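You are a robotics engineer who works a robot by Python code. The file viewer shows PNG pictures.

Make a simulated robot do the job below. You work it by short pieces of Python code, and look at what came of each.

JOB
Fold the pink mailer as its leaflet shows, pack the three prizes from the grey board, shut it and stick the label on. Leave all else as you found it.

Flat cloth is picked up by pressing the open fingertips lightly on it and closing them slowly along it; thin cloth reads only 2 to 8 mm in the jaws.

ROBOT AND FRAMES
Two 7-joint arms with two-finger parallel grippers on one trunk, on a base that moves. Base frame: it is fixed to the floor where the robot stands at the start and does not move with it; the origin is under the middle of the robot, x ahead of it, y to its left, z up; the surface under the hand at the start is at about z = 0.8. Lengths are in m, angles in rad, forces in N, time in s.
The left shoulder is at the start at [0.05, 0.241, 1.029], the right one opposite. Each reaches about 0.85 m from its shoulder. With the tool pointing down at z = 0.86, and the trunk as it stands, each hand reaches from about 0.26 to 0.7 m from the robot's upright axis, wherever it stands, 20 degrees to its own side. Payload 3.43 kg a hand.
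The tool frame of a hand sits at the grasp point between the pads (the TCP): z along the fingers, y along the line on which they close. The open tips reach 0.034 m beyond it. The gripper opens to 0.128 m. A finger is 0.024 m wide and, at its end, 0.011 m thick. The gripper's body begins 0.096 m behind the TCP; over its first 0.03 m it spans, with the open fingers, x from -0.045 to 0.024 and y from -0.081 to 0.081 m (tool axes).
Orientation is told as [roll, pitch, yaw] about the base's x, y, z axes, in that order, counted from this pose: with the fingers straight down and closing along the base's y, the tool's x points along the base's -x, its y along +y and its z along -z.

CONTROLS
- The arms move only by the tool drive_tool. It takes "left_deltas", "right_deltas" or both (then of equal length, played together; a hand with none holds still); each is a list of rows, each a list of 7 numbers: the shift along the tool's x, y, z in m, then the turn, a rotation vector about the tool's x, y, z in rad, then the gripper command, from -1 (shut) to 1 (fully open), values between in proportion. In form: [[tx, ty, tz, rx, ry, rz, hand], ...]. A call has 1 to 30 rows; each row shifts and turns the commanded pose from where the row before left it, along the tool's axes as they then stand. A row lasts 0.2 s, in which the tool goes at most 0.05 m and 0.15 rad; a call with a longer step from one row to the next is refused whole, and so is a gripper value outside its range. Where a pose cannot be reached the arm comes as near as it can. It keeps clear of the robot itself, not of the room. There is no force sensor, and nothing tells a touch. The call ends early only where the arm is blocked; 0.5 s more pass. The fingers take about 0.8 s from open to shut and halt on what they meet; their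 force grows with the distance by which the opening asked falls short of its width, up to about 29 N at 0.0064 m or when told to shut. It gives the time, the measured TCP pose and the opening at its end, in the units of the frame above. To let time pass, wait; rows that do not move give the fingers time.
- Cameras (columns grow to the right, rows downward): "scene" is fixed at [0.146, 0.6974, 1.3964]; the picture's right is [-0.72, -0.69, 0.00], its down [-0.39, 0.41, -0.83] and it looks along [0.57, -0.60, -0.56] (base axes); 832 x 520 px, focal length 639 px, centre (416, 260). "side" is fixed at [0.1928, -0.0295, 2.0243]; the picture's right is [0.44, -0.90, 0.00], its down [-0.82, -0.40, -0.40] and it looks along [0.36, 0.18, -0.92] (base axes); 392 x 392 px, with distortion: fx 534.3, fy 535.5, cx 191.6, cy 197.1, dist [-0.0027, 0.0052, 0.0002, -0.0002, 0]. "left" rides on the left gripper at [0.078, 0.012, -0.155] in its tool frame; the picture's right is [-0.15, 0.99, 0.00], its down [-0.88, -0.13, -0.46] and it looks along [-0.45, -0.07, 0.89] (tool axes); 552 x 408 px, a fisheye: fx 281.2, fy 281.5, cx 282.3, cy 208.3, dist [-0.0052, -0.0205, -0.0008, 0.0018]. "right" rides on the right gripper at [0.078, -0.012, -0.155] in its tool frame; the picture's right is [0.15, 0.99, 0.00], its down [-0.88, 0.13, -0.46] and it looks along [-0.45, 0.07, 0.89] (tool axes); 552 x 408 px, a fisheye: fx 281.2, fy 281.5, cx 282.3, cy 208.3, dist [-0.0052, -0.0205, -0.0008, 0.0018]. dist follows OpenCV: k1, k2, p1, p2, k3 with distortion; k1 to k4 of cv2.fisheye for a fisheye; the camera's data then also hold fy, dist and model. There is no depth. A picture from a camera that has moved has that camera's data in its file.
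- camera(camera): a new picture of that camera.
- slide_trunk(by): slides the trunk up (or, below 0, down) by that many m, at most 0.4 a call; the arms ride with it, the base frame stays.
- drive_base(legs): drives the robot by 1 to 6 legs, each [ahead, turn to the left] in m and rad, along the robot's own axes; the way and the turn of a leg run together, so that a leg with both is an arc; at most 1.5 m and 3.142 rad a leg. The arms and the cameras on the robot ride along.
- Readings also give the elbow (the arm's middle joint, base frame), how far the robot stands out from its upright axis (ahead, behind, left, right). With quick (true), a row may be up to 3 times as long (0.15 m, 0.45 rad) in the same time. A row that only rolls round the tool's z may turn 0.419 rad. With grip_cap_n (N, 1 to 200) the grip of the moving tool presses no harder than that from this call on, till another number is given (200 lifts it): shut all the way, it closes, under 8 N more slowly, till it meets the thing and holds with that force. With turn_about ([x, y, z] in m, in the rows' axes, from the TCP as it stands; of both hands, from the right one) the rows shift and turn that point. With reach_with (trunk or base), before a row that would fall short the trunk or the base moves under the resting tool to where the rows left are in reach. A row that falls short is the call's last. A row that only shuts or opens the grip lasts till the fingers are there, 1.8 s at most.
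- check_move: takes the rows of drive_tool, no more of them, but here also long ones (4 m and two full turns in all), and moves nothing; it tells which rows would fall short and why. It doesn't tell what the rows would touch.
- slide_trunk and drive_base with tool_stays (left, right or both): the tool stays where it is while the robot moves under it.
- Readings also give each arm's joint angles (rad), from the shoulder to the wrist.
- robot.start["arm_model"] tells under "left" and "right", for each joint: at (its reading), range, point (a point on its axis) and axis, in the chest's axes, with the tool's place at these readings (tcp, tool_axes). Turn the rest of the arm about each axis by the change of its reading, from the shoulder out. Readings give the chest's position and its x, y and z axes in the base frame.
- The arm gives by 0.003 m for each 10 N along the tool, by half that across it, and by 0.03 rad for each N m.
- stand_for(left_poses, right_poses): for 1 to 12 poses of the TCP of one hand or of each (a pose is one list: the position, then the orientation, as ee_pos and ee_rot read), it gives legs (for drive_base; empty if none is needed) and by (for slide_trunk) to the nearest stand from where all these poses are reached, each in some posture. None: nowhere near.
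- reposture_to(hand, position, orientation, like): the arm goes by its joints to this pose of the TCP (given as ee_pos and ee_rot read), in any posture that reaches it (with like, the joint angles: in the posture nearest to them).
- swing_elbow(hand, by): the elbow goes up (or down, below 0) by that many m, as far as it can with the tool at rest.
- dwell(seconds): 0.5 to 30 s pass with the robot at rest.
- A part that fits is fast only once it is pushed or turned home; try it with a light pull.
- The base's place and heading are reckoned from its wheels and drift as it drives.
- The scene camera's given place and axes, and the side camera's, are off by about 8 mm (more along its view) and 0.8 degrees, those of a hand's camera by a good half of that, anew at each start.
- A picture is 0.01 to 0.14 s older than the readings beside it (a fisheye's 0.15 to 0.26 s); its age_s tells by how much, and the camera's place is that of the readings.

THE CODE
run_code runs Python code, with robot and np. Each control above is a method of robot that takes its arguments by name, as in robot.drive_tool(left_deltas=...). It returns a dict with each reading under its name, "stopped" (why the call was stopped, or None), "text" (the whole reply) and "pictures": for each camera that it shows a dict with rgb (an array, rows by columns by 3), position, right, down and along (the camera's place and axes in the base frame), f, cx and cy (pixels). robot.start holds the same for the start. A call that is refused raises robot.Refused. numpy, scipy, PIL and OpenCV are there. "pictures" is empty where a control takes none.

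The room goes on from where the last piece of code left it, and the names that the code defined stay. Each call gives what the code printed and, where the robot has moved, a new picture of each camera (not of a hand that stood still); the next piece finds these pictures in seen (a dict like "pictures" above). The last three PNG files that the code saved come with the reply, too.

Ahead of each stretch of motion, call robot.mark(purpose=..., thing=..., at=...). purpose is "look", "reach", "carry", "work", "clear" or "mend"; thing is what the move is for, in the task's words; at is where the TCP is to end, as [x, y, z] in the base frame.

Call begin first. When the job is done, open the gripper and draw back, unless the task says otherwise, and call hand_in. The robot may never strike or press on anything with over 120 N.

Request:
begin()

```text
The code runs in /workdir/runs/start0.
time_s: 0.0
left_ee_pos: [0.3471, 0.2713, 1.0012]
left_ee_rot: [-0.001, -0.001, 0.0]
left_opening: 0.1278
left_joint angles: [-0.253, 2.286, 0.675, 2.0, -0.815, 1.545, -2.384]
left_elbow: [0.1189, 0.4669, 1.231]
right_ee_pos: [0.3726, -0.0243, 0.9711]
right_ee_rot: [0.001, 0.002, -0.001]
right_opening: 0.1277
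right_joint angles: [2.098, 0.311, -1.595, 1.724, -1.054, 1.627, -1.719]
right_elbow: [0.3117, -0.3161, 1.1803]
trunk travel left (down, up): [-0.2, 0.201]
robot x, y, heading: [-0.0007, -0.0022, -0.001]
stands out: [0.417, 0.28, 0.541, 0.368]
chest position: [0.0006, 0.0004, 1.0286]
chest axes: [[1.0, 0.0, 0.0], [0.0, 1.0, 0.0], [0.0, 0.0, 1.0]]
at 0 s; pictures: scene, right, left, side
```

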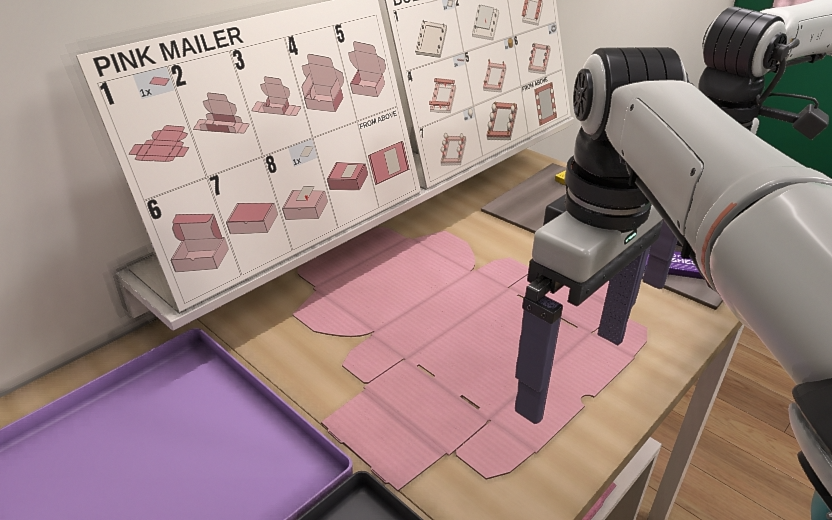

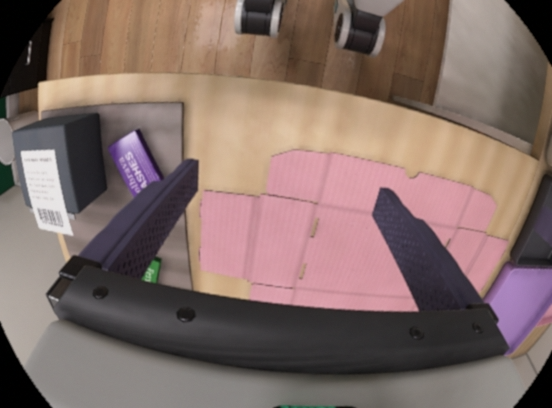

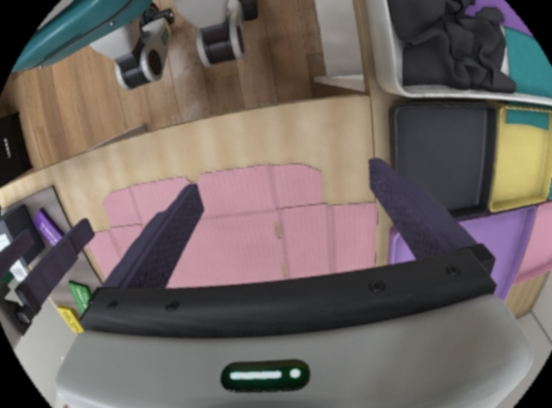

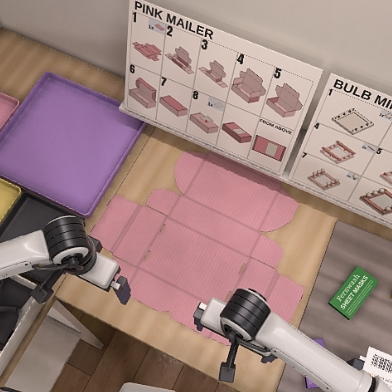

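```python
from PIL import Image
import cv2, json
print(robot.start.keys())
P=robot.start['pictures']
for k,v in P.items():
    print(k, {a:(b if a!='rgb' else b.shape) for a,b in v.items()})
    Image.fromarray(v['rgb']).save(f'raw_{k}.png')
print(robot.start['arm_model'])
def crop(img,box,s,name):
    im=Image.fromarray(img).crop(box)
    im=im.resize((int(im.width*s),int(im.height*s)),Image.LANCZOS)
    im.save(name)
crop(P['scene']['rgb'],(70,10,430,320),4,'a.png')
crop(P['side']['rgb'],(0,0,392,392),4,'b.png')
crop(P['scene']['rgb'],(280,200,680,500),4,'c.png')
```

```text
dict_keys(['stopped', 'text', 'time_s', 'left_ee_pos', 'left_ee_rot', 'left_opening', 'left_joint angles', 'left_elbow', 'right_ee_pos', 'right_ee_rot', 'right_opening', 'right_joint angles', 'right_elbow', 'trunk travel left (down, up)', 'robot x, y, heading', 'stands out', 'chest position', 'chest axes', 'pictures', 'arm_model'])
scene {'position': array([0.146 , 0.6974, 1.3964]), 'right': array([-0.7236, -0.6903,  0.    ]), 'down': array([-0.3897,  0.4085, -0.8254]), 'along': array([ 0.5697, -0.5972, -0.5646]), 'f': 639.0, 'cx': 416.0, 'cy': 260.0, 'age_s': 0.12, 'rgb': (520, 832, 3)}
right {'position': array([ 0.2951, -0.0341,  1.1248]), 'right': array([-1.489e-01,  9.889e-01, -2.000e-04]), 'down': array([0.8809, 0.1327, 0.4544]), 'along': array([ 0.4493,  0.0675, -0.8908]), 'f': 281.2, 'cx': 282.3, 'cy': 208.3, 'fy': 281.5, 'dist': array([-0.0052, -0.0205, -0.0008,  0.0018]), 'model': 'fisheye', 'age_s': 0.242, 'rgb': (408, 552, 3)}
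left {'position': array([0.269 , 0.2824, 1.1562]), 'right': array([ 1.446e-01,  9.895e-01, -1.000e-04]), 'down': array([ 0.8806, -0.1287,  0.4561]), 'along': array([ 0.4513, -0.066 , -0.8899]), 'f': 281.2, 'cx': 282.3, 'cy': 208.3, 'fy': 281.5, 'dist': array([-0.0052, -0.0205, -0.0008,  0.0018]), 'model': 'fisheye', 'age_s': 0.166, 'rgb': (408, 552, 3)}
side {'position': array([ 0.1928, -0.0295,  2.0243]), 'right': array([ 0.4418, -0.8971,  0.    ]), 'down': array([-0.8221, -0.4048, -0.4004]), 'along': array([ 0.3592,  0.1769, -0.9163]), 'f': 534.3, 'cx': 191.6, 'cy': 197.1, 'fy': 535.5, 'dist': array([-0.0027,  0.0052,  0.0002, -0.0002,  0.    ]), 'model': 'radial', 'age_s': 0.101, 'rgb': (392, 392, 3)}
{'left': {'at': [-0.2536, 2.28603, 0.67492, 1.99945, -0.81489, 1.54374, -2.38482], 'range': [[-1.15192, 2.96706], [-0.40143, 2.56563], [-2.56563, 2.56563], [0.03491, 2.51327], [-2.86234, 2.86234], [-2.00713, 2.00713], [-3.00197, 3.00197]], 'point': [[0.05, 0.1768, 0.0], [0.05, 0.2412, 0.0], [0.0653, 0.3114, 0.059], [0.1185, 0.467, 0.202], [0.1985, 0.4114, 0.2131], [0.3468, 0.2714, 0.2077], [0.3468, 0.2714, 0.1527]], 'axis': [[0.0, -1.0, 0.0], [0.968, 0.0, -0.251], [-0.1646, -0.755, -0.6348], [0.457, 0.512, -0.7274], [-0.7266, 0.6865, 0.0267], [0.6868, 0.7269, 0.0], [-0.0002, 0.0002, 1.0]], 'slides': [False, False, False, False, False, False, False], 'tcp': [0.3468, 0.2713, -0.0283], 'tool_axes': [[-1.0, 0.0002, -0.0002], [0.0002, 1.0, -0.0002], [0.0002, -0.0002, -1.0]]}, 'right': {'at': [2.09771, 0.31015, -1.5961, 1.72439, -1.05383, 1.62752, -1.71863], 'range': [[-1.15192, 2.96706], [-0.40143, 2.56563], [-2.56563, 2.56563], [0.03491, 2.51327], [-2.86234, 2.86234], [-2.00713, 2.00713], [-3.00197, 3.00197]], 'point': [[0.05, -0.1767, 0.0], [0.05, -0.2411, 0.0], [0.1265, -0.2695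, 0.0445], [0.3107, -0.3167, 0.1511], [0.3419, -0.2251, 0.1664], [0.372, -0.0236, 0.178], [0.372, -0.0236, 0.123]], 'axis': [[0.0, -1.0, 0.0], [0.5029, 0.0, -0.8643], [0.8231, -0.3053, 0.4789], [-0.4961, 0.0241, 0.8679], [0.1472, 0.9875, 0.0568], [-0.9891, 0.1475, 0.0001], [-0.0001, 0.0001, -1.0]], 'slides': [False, False, False, False, False, False, False], 'tcp': [0.372, -0.0236, -0.058], 'tool_axes': [[-1.0, 0.0002, 0.0001], [0.0002, 1.0, 0.0001], [-0.0001, 0.0001, -1.0]]}}
at 0 s; pictures: a.png, b.png, c.png
```

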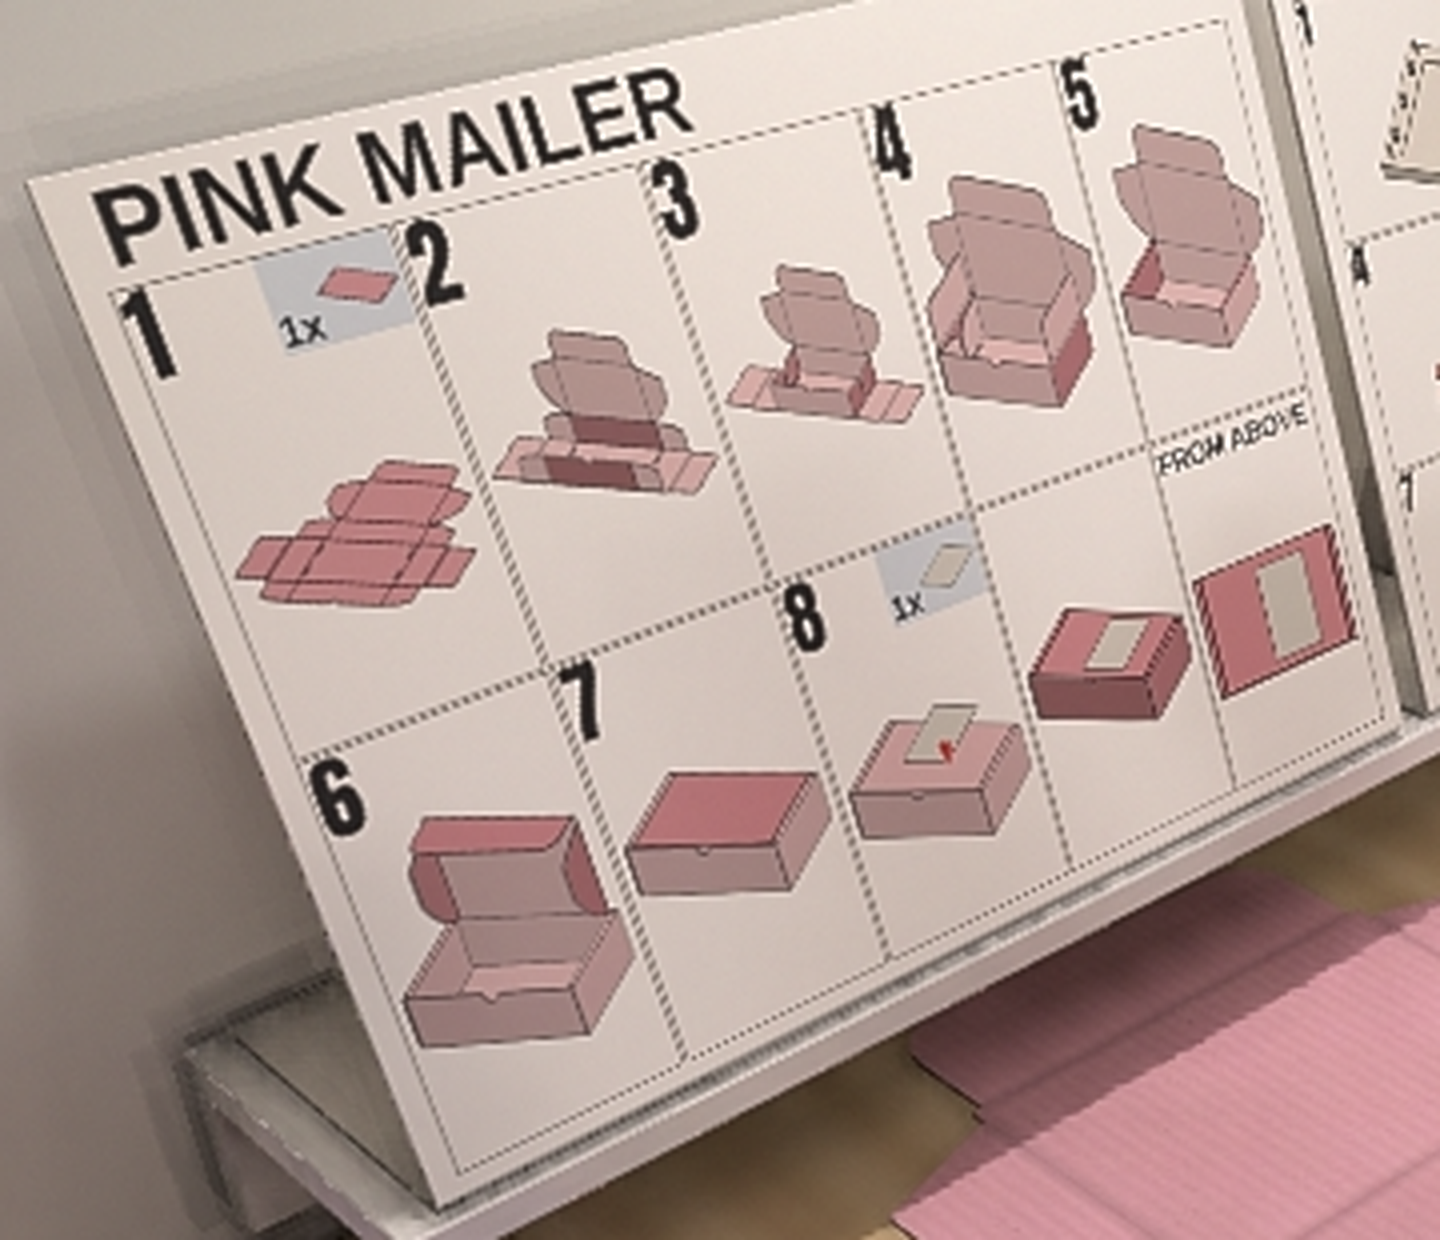

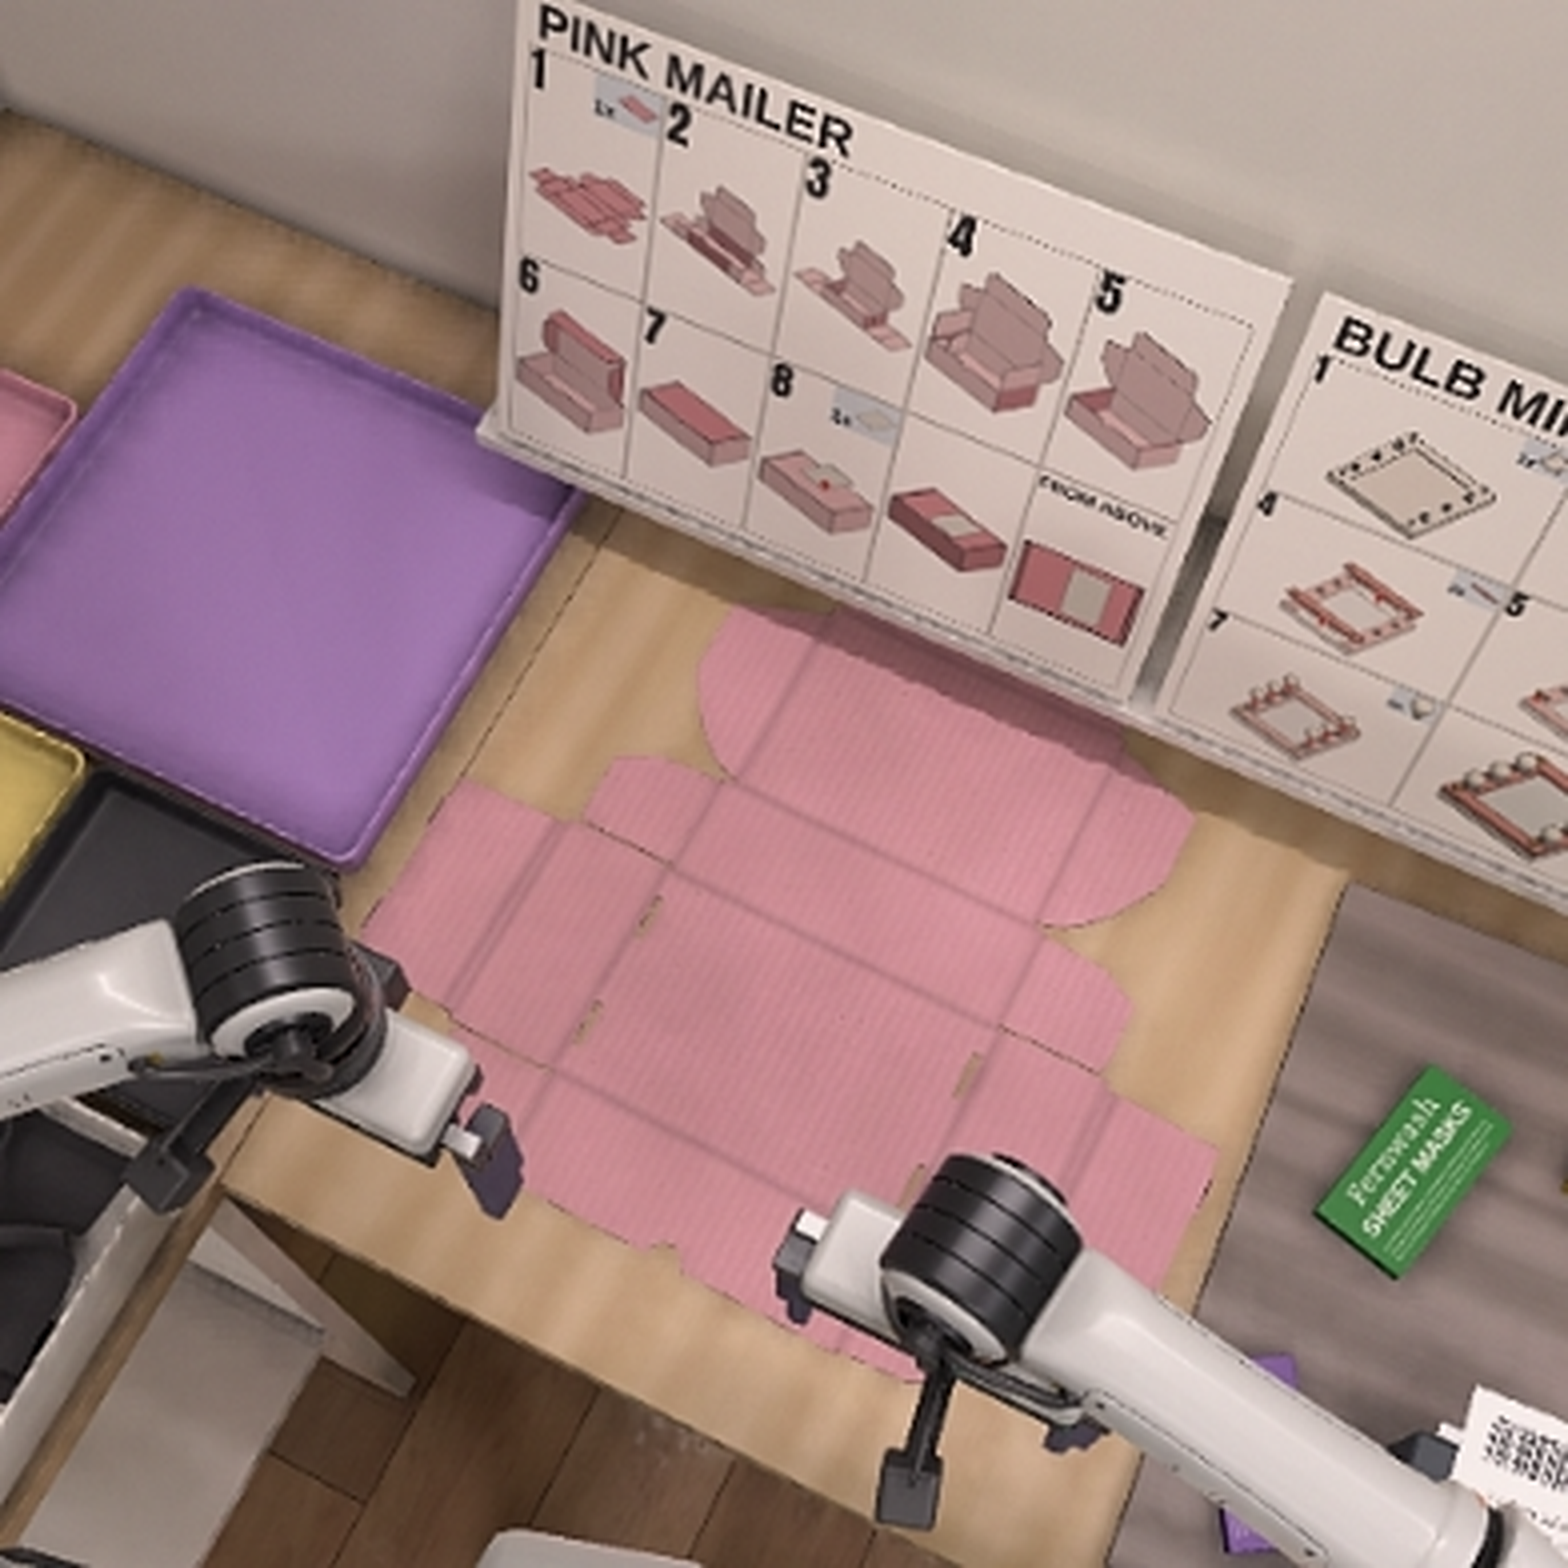

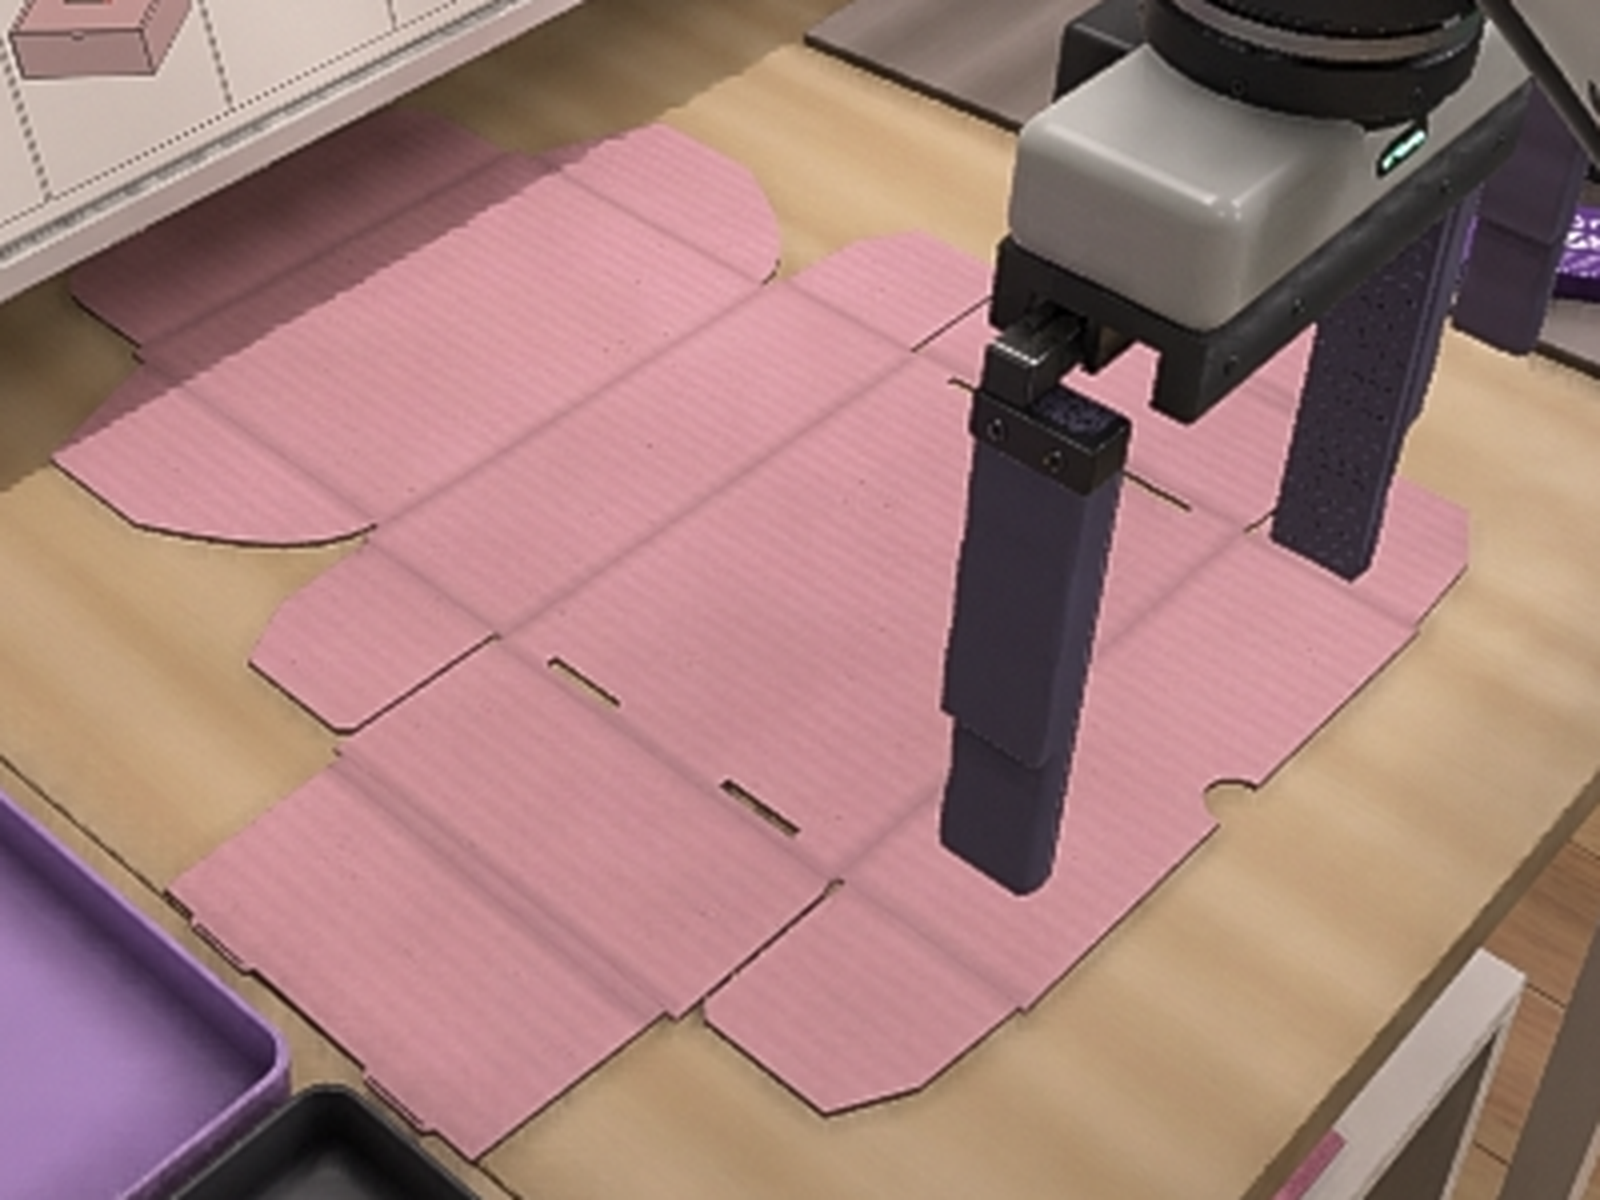

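```python
from scipy.spatial.transform import Rotation as Rot
from scipy.optimize import least_squares
import time
def camR(c): 
    M=np.array([c['right'],c['down'],c['along']]).T
    u,s,vt=np.linalg.svd(M); return u@vt
def proj(c,X):
    X=np.atleast_2d(np.array(X,float)); Y=(X-c['position'])@camR(c)
    fx=c['f']; fy=c.get('fy',fx); m=c.get('model')
    if m=='fisheye':
        r=np.hypot(Y[:,0],Y[:,1])+1e-12; th=np.arctan2(r,Y[:,2]); k=c['dist']
        td=th*(1+k[0]*th**2+k[1]*th**4+k[2]*th**6+k[3]*th**8)
        x=Y[:,0]/r*td; y=Y[:,1]/r*td
    else:
        x=Y[:,0]/Y[:,2]; y=Y[:,1]/Y[:,2]
        if m=='radial':
            k1,k2,p1,p2,k3=c['dist']; r2=x*x+y*y; g=1+k1*r2+k2*r2**2+k3*r2**3
            x,y=x*g+2*p1*x*y+p2*(r2+2*x*x), y*g+p1*(r2+2*y*y)+2*p2*x*y
    return np.stack([c['cx']+fx*x,c['cy']+fy*y],1)
def ray(c,uv):
    uv=np.atleast_2d(np.array(uv,float)); fx=c['f']; fy=c.get('fy',fx); m=c.get('model')
    x=(uv[:,0]-c['cx'])/fx; y=(uv[:,1]-c['cy'])/fy
    if m=='fisheye':
        td=np.hypot(x,y)+1e-12; th=td.copy(); k=c['dist']
        for i in range(20):
            f=th*(1+k[0]*th**2+k[1]*th**4+k[2]*th**6+k[3]*th**8)-td
            th-=f/(1+3*k[0]*th**2+5*k[1]*th**4+7*k[2]*th**6+9*k[3]*th**8)
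        d=np.stack([x/td*np.sin(th),y/td*np.sin(th),np.cos(th)],1)
    else:
        if m=='radial':
            K=np.array([[fx,0,c['cx']],[0,fy,c['cy']],[0,0,1]])
            q=cv2.undistortPoints(uv.reshape(-1,1,2),K,np.array(c['dist'])).reshape(-1,2); x,y=q[:,0],q[:,1]
        d=np.stack([x,y,np.ones_like(x)],1); d/=np.linalg.norm(d,axis=1)[:,None]
    return d@camR(c).T
def onz(c,uv,z):
    d=ray(c,uv); t=(z-c['position'][2])/d[:,2]; return c['position']+d*t[:,None]
def tri(obs):
    A=np.zeros((3,3)); b=np.zeros(3)
    for c,uv in obs:
        d=ray(c,uv)[0]; M=np.eye(3)-np.outer(d,d); A+=M; b+=M@c['position']
    X=np.linalg.solve(A,b)
    return X,[np.round(proj(c,X)[0]-uv,1) for c,uv in obs]
def avgcam(name,n=8):
    acc=None
    for i in range(n):
        c=robot.camera(camera=name)['pictures'][name]
        acc=c['rgb'].astype(float) if acc is None else acc+c['rgb']
    c=dict(c); c['rgb']=np.clip(acc/n+.5,0,255).astype(np.uint8); return c
def topview(c,z,xr,yr,res=0.0005,grid=0.05,name=None):
    xs=np.arange(xr[1],xr[0],-res); ys=np.arange(yr[1],yr[0],-res)
    X,Y=np.meshgrid(xs,ys,indexing='ij'); uv=proj(c,np.stack([X.ravel(),Y.ravel(),np.full(X.size,z)],1)).astype(np.float32)
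    im=cv2.remap(c['rgb'],uv[:,0].reshape(X.shape),uv[:,1].reshape(X.shape),cv2.INTER_CUBIC)
    if grid:
        for gx in np.arange(np.ceil(xr[0]/grid)*grid,xr[1],grid):
            r=int(round((xr[1]-gx)/res)); cv2.line(im,(0,r),(25,r),(0,0,255),1); cv2.putText(im,f'{gx:.2f}',(28,r+4),0,0.45,(0,0,255),1)
            for gy in np.arange(np.ceil(yr[0]/grid)*grid,yr[1],grid):
                cc=int(round((yr[1]-gy)/res)); cv2.drawMarker(im,(cc,r),(0,0,255),cv2.MARKER_CROSS,7,1)
        for gy in np.arange(np.ceil(yr[0]/grid)*grid,yr[1],grid):
            cc=int(round((yr[1]-gy)/res)); cv2.putText(im,f'{gy:.2f}',(cc-18,14),0,0.45,(0,0,255),1)
    if name: Image.fromarray(im).save(name)
    return im
r=robot.camera(camera='scene'); print(r['text'])
C0={k:avgcam(k,6) for k in ['scene','side','left','right']}
print(robot.camera(camera='scene')['text'])
topview(C0['scene'],0.8,(0.2,0.9),(-0.5,0.45),0.0006,name='a.png')
topview(C0['side'],0.8,(0.2,0.9),(-0.5,0.45),0.0006,name='b.png')
topview(C0['right'],0.8,(0.2,0.9),(-0.5,0.45),0.0006,name='c.png')
```

```text
taken
taken
at 0 s; pictures: a.png, b.png, c.png
```

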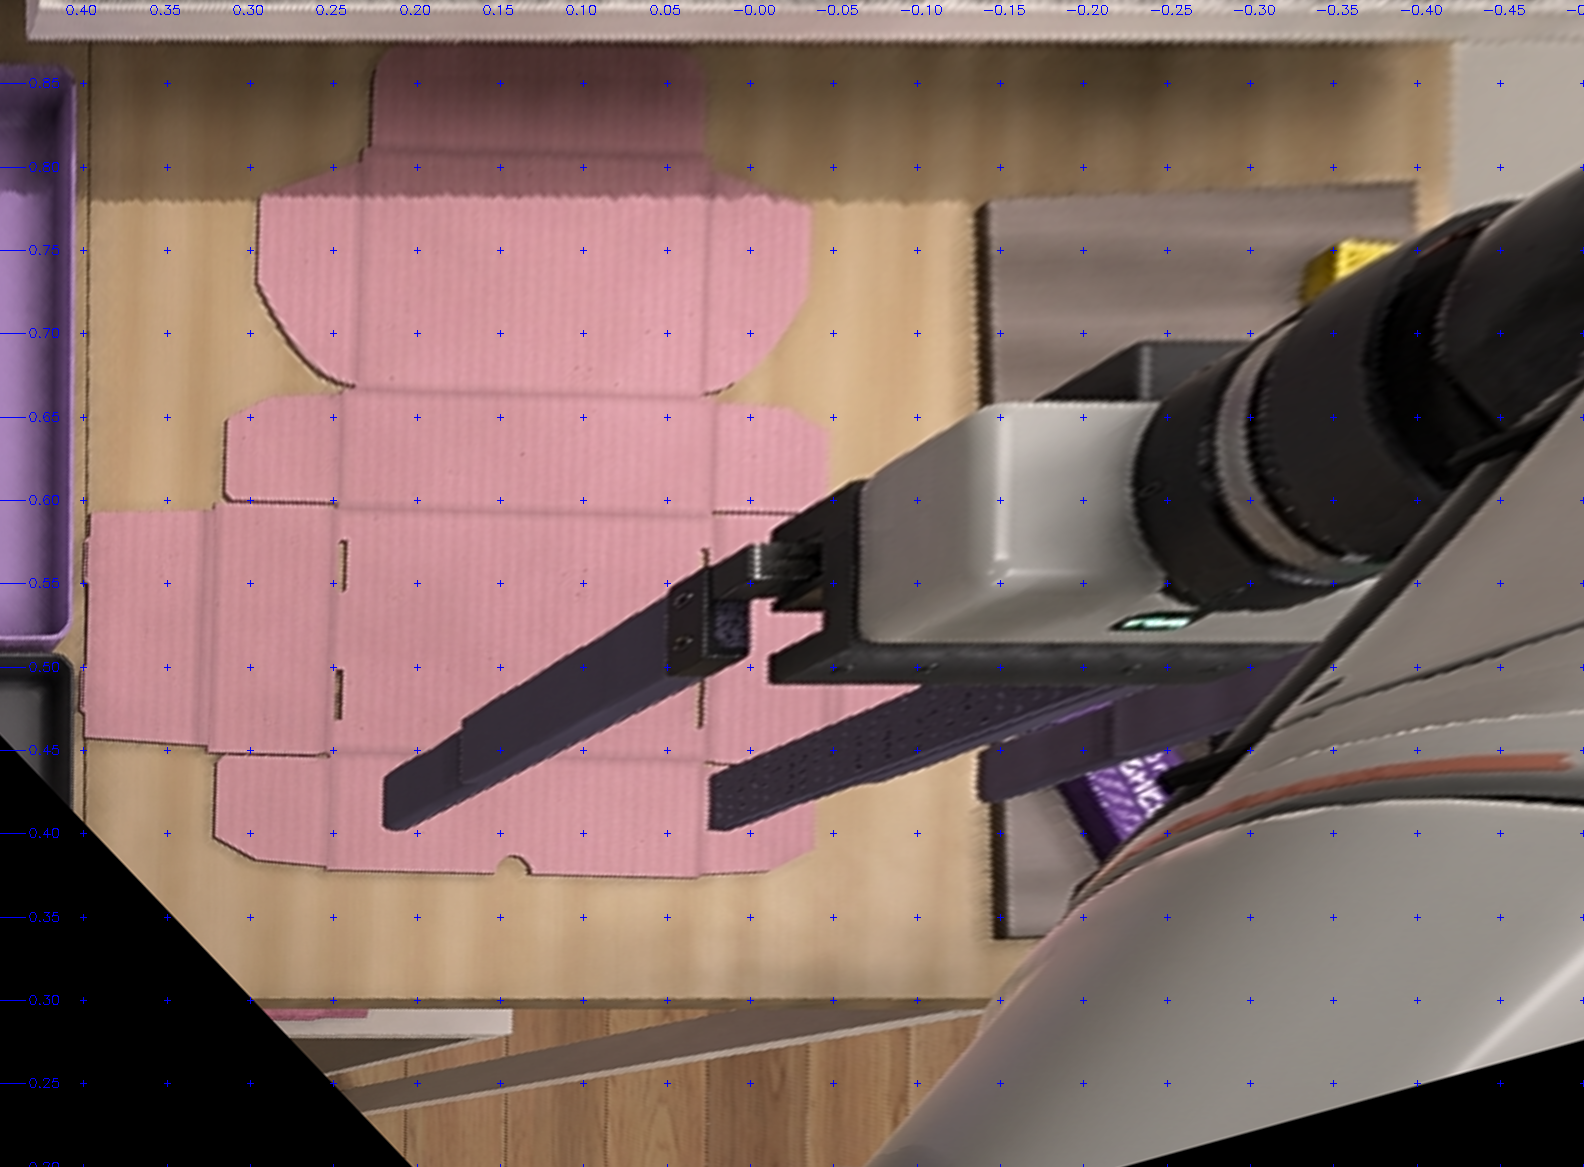

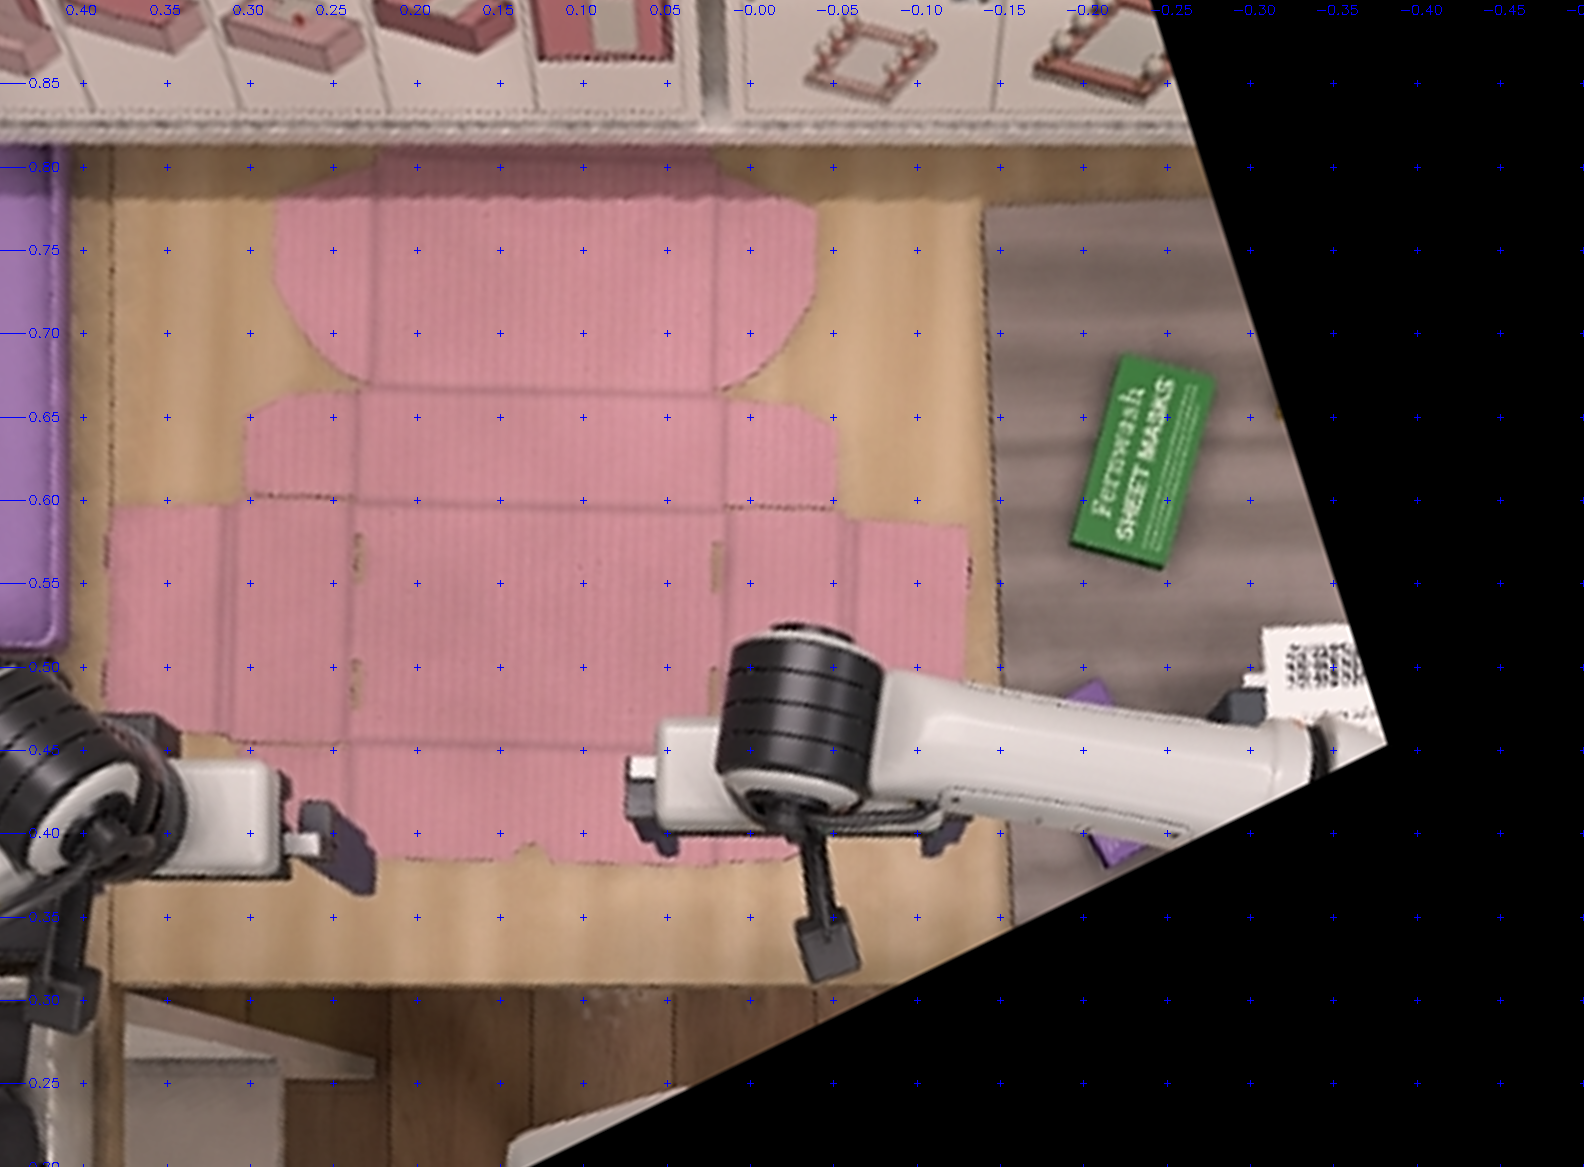

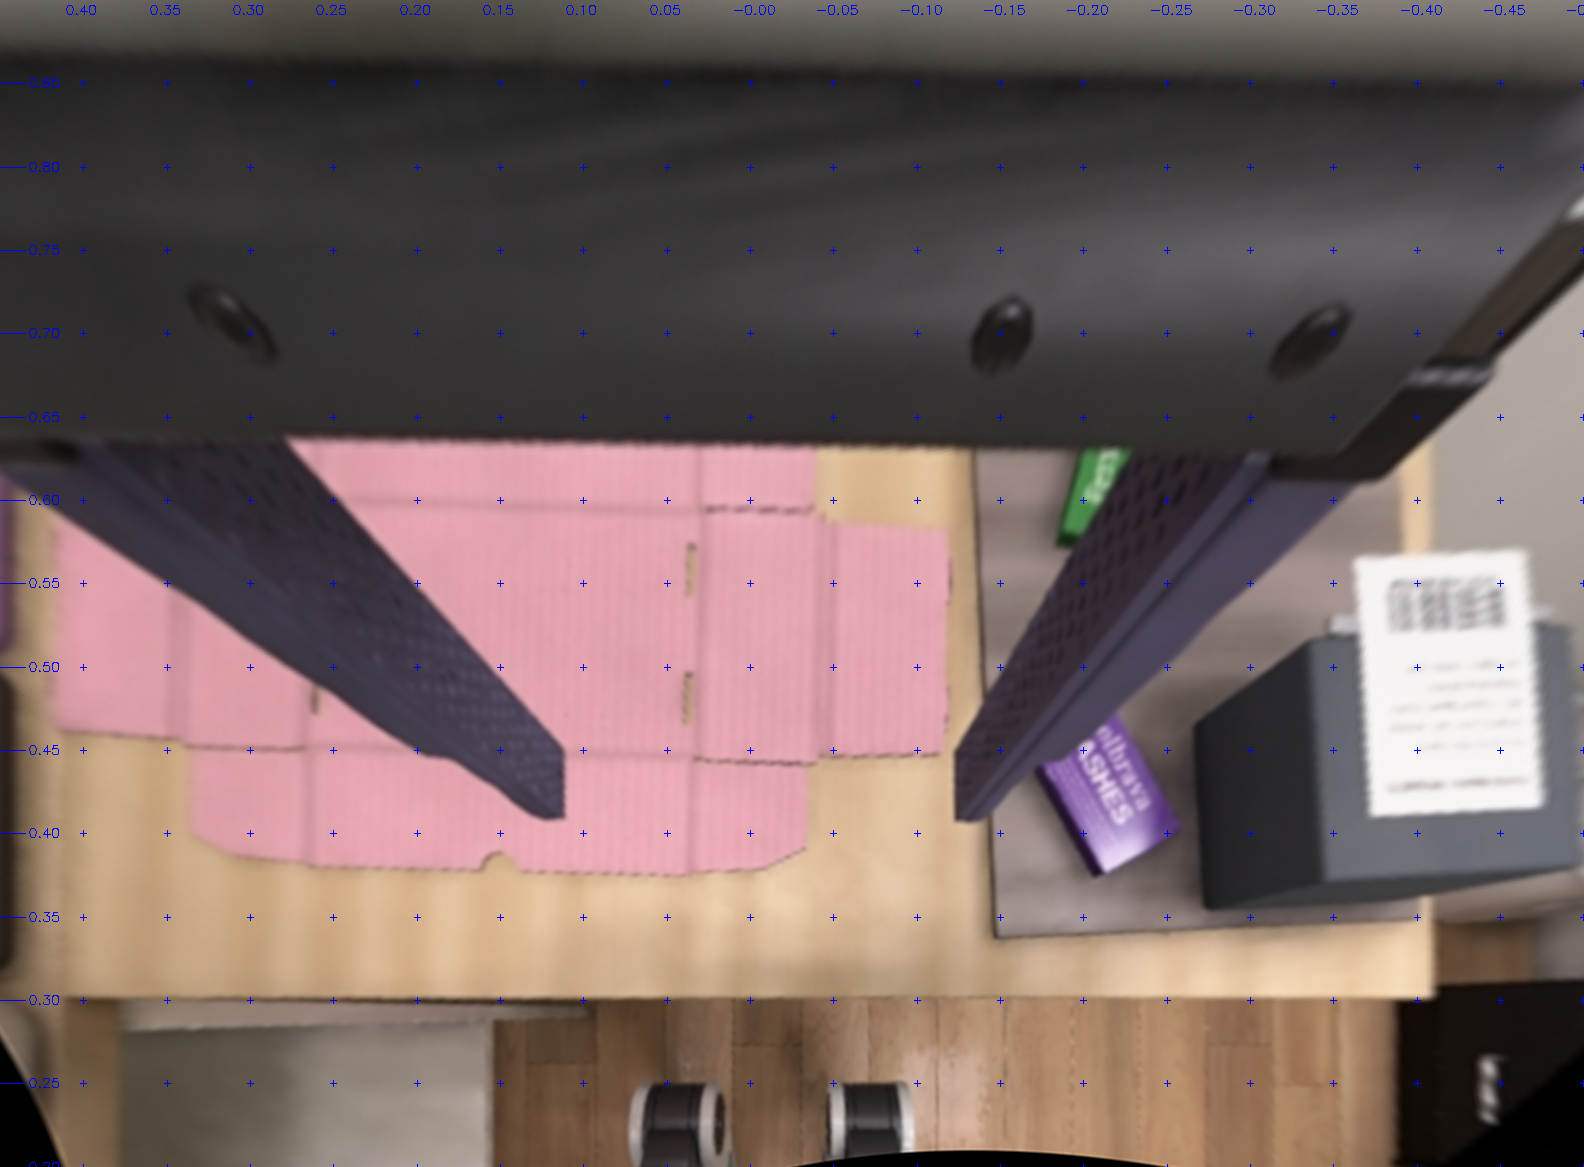

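```python
topview(C0['left'],0.8,(0.2,0.9),(-0.5,0.45),0.0006,name='a.png')
src=np.float32([[77,54],[377,-6],[421,190],[180,312]])
dst=np.float32([[0,0],[1500,0],[1500,1060],[0,1060]])
H=cv2.getPerspectiveTransform(src,dst)
Image.fromarray(cv2.warpPerspective(C0['scene']['rgb'],H,(1500,1060),flags=cv2.INTER_LANCZOS4)).save('b.png')
crop(C0['right']['rgb'],(0,60,260,330),5,'c.png')
```

```text
at 0 s; pictures: a.png, b.png, c.png
```

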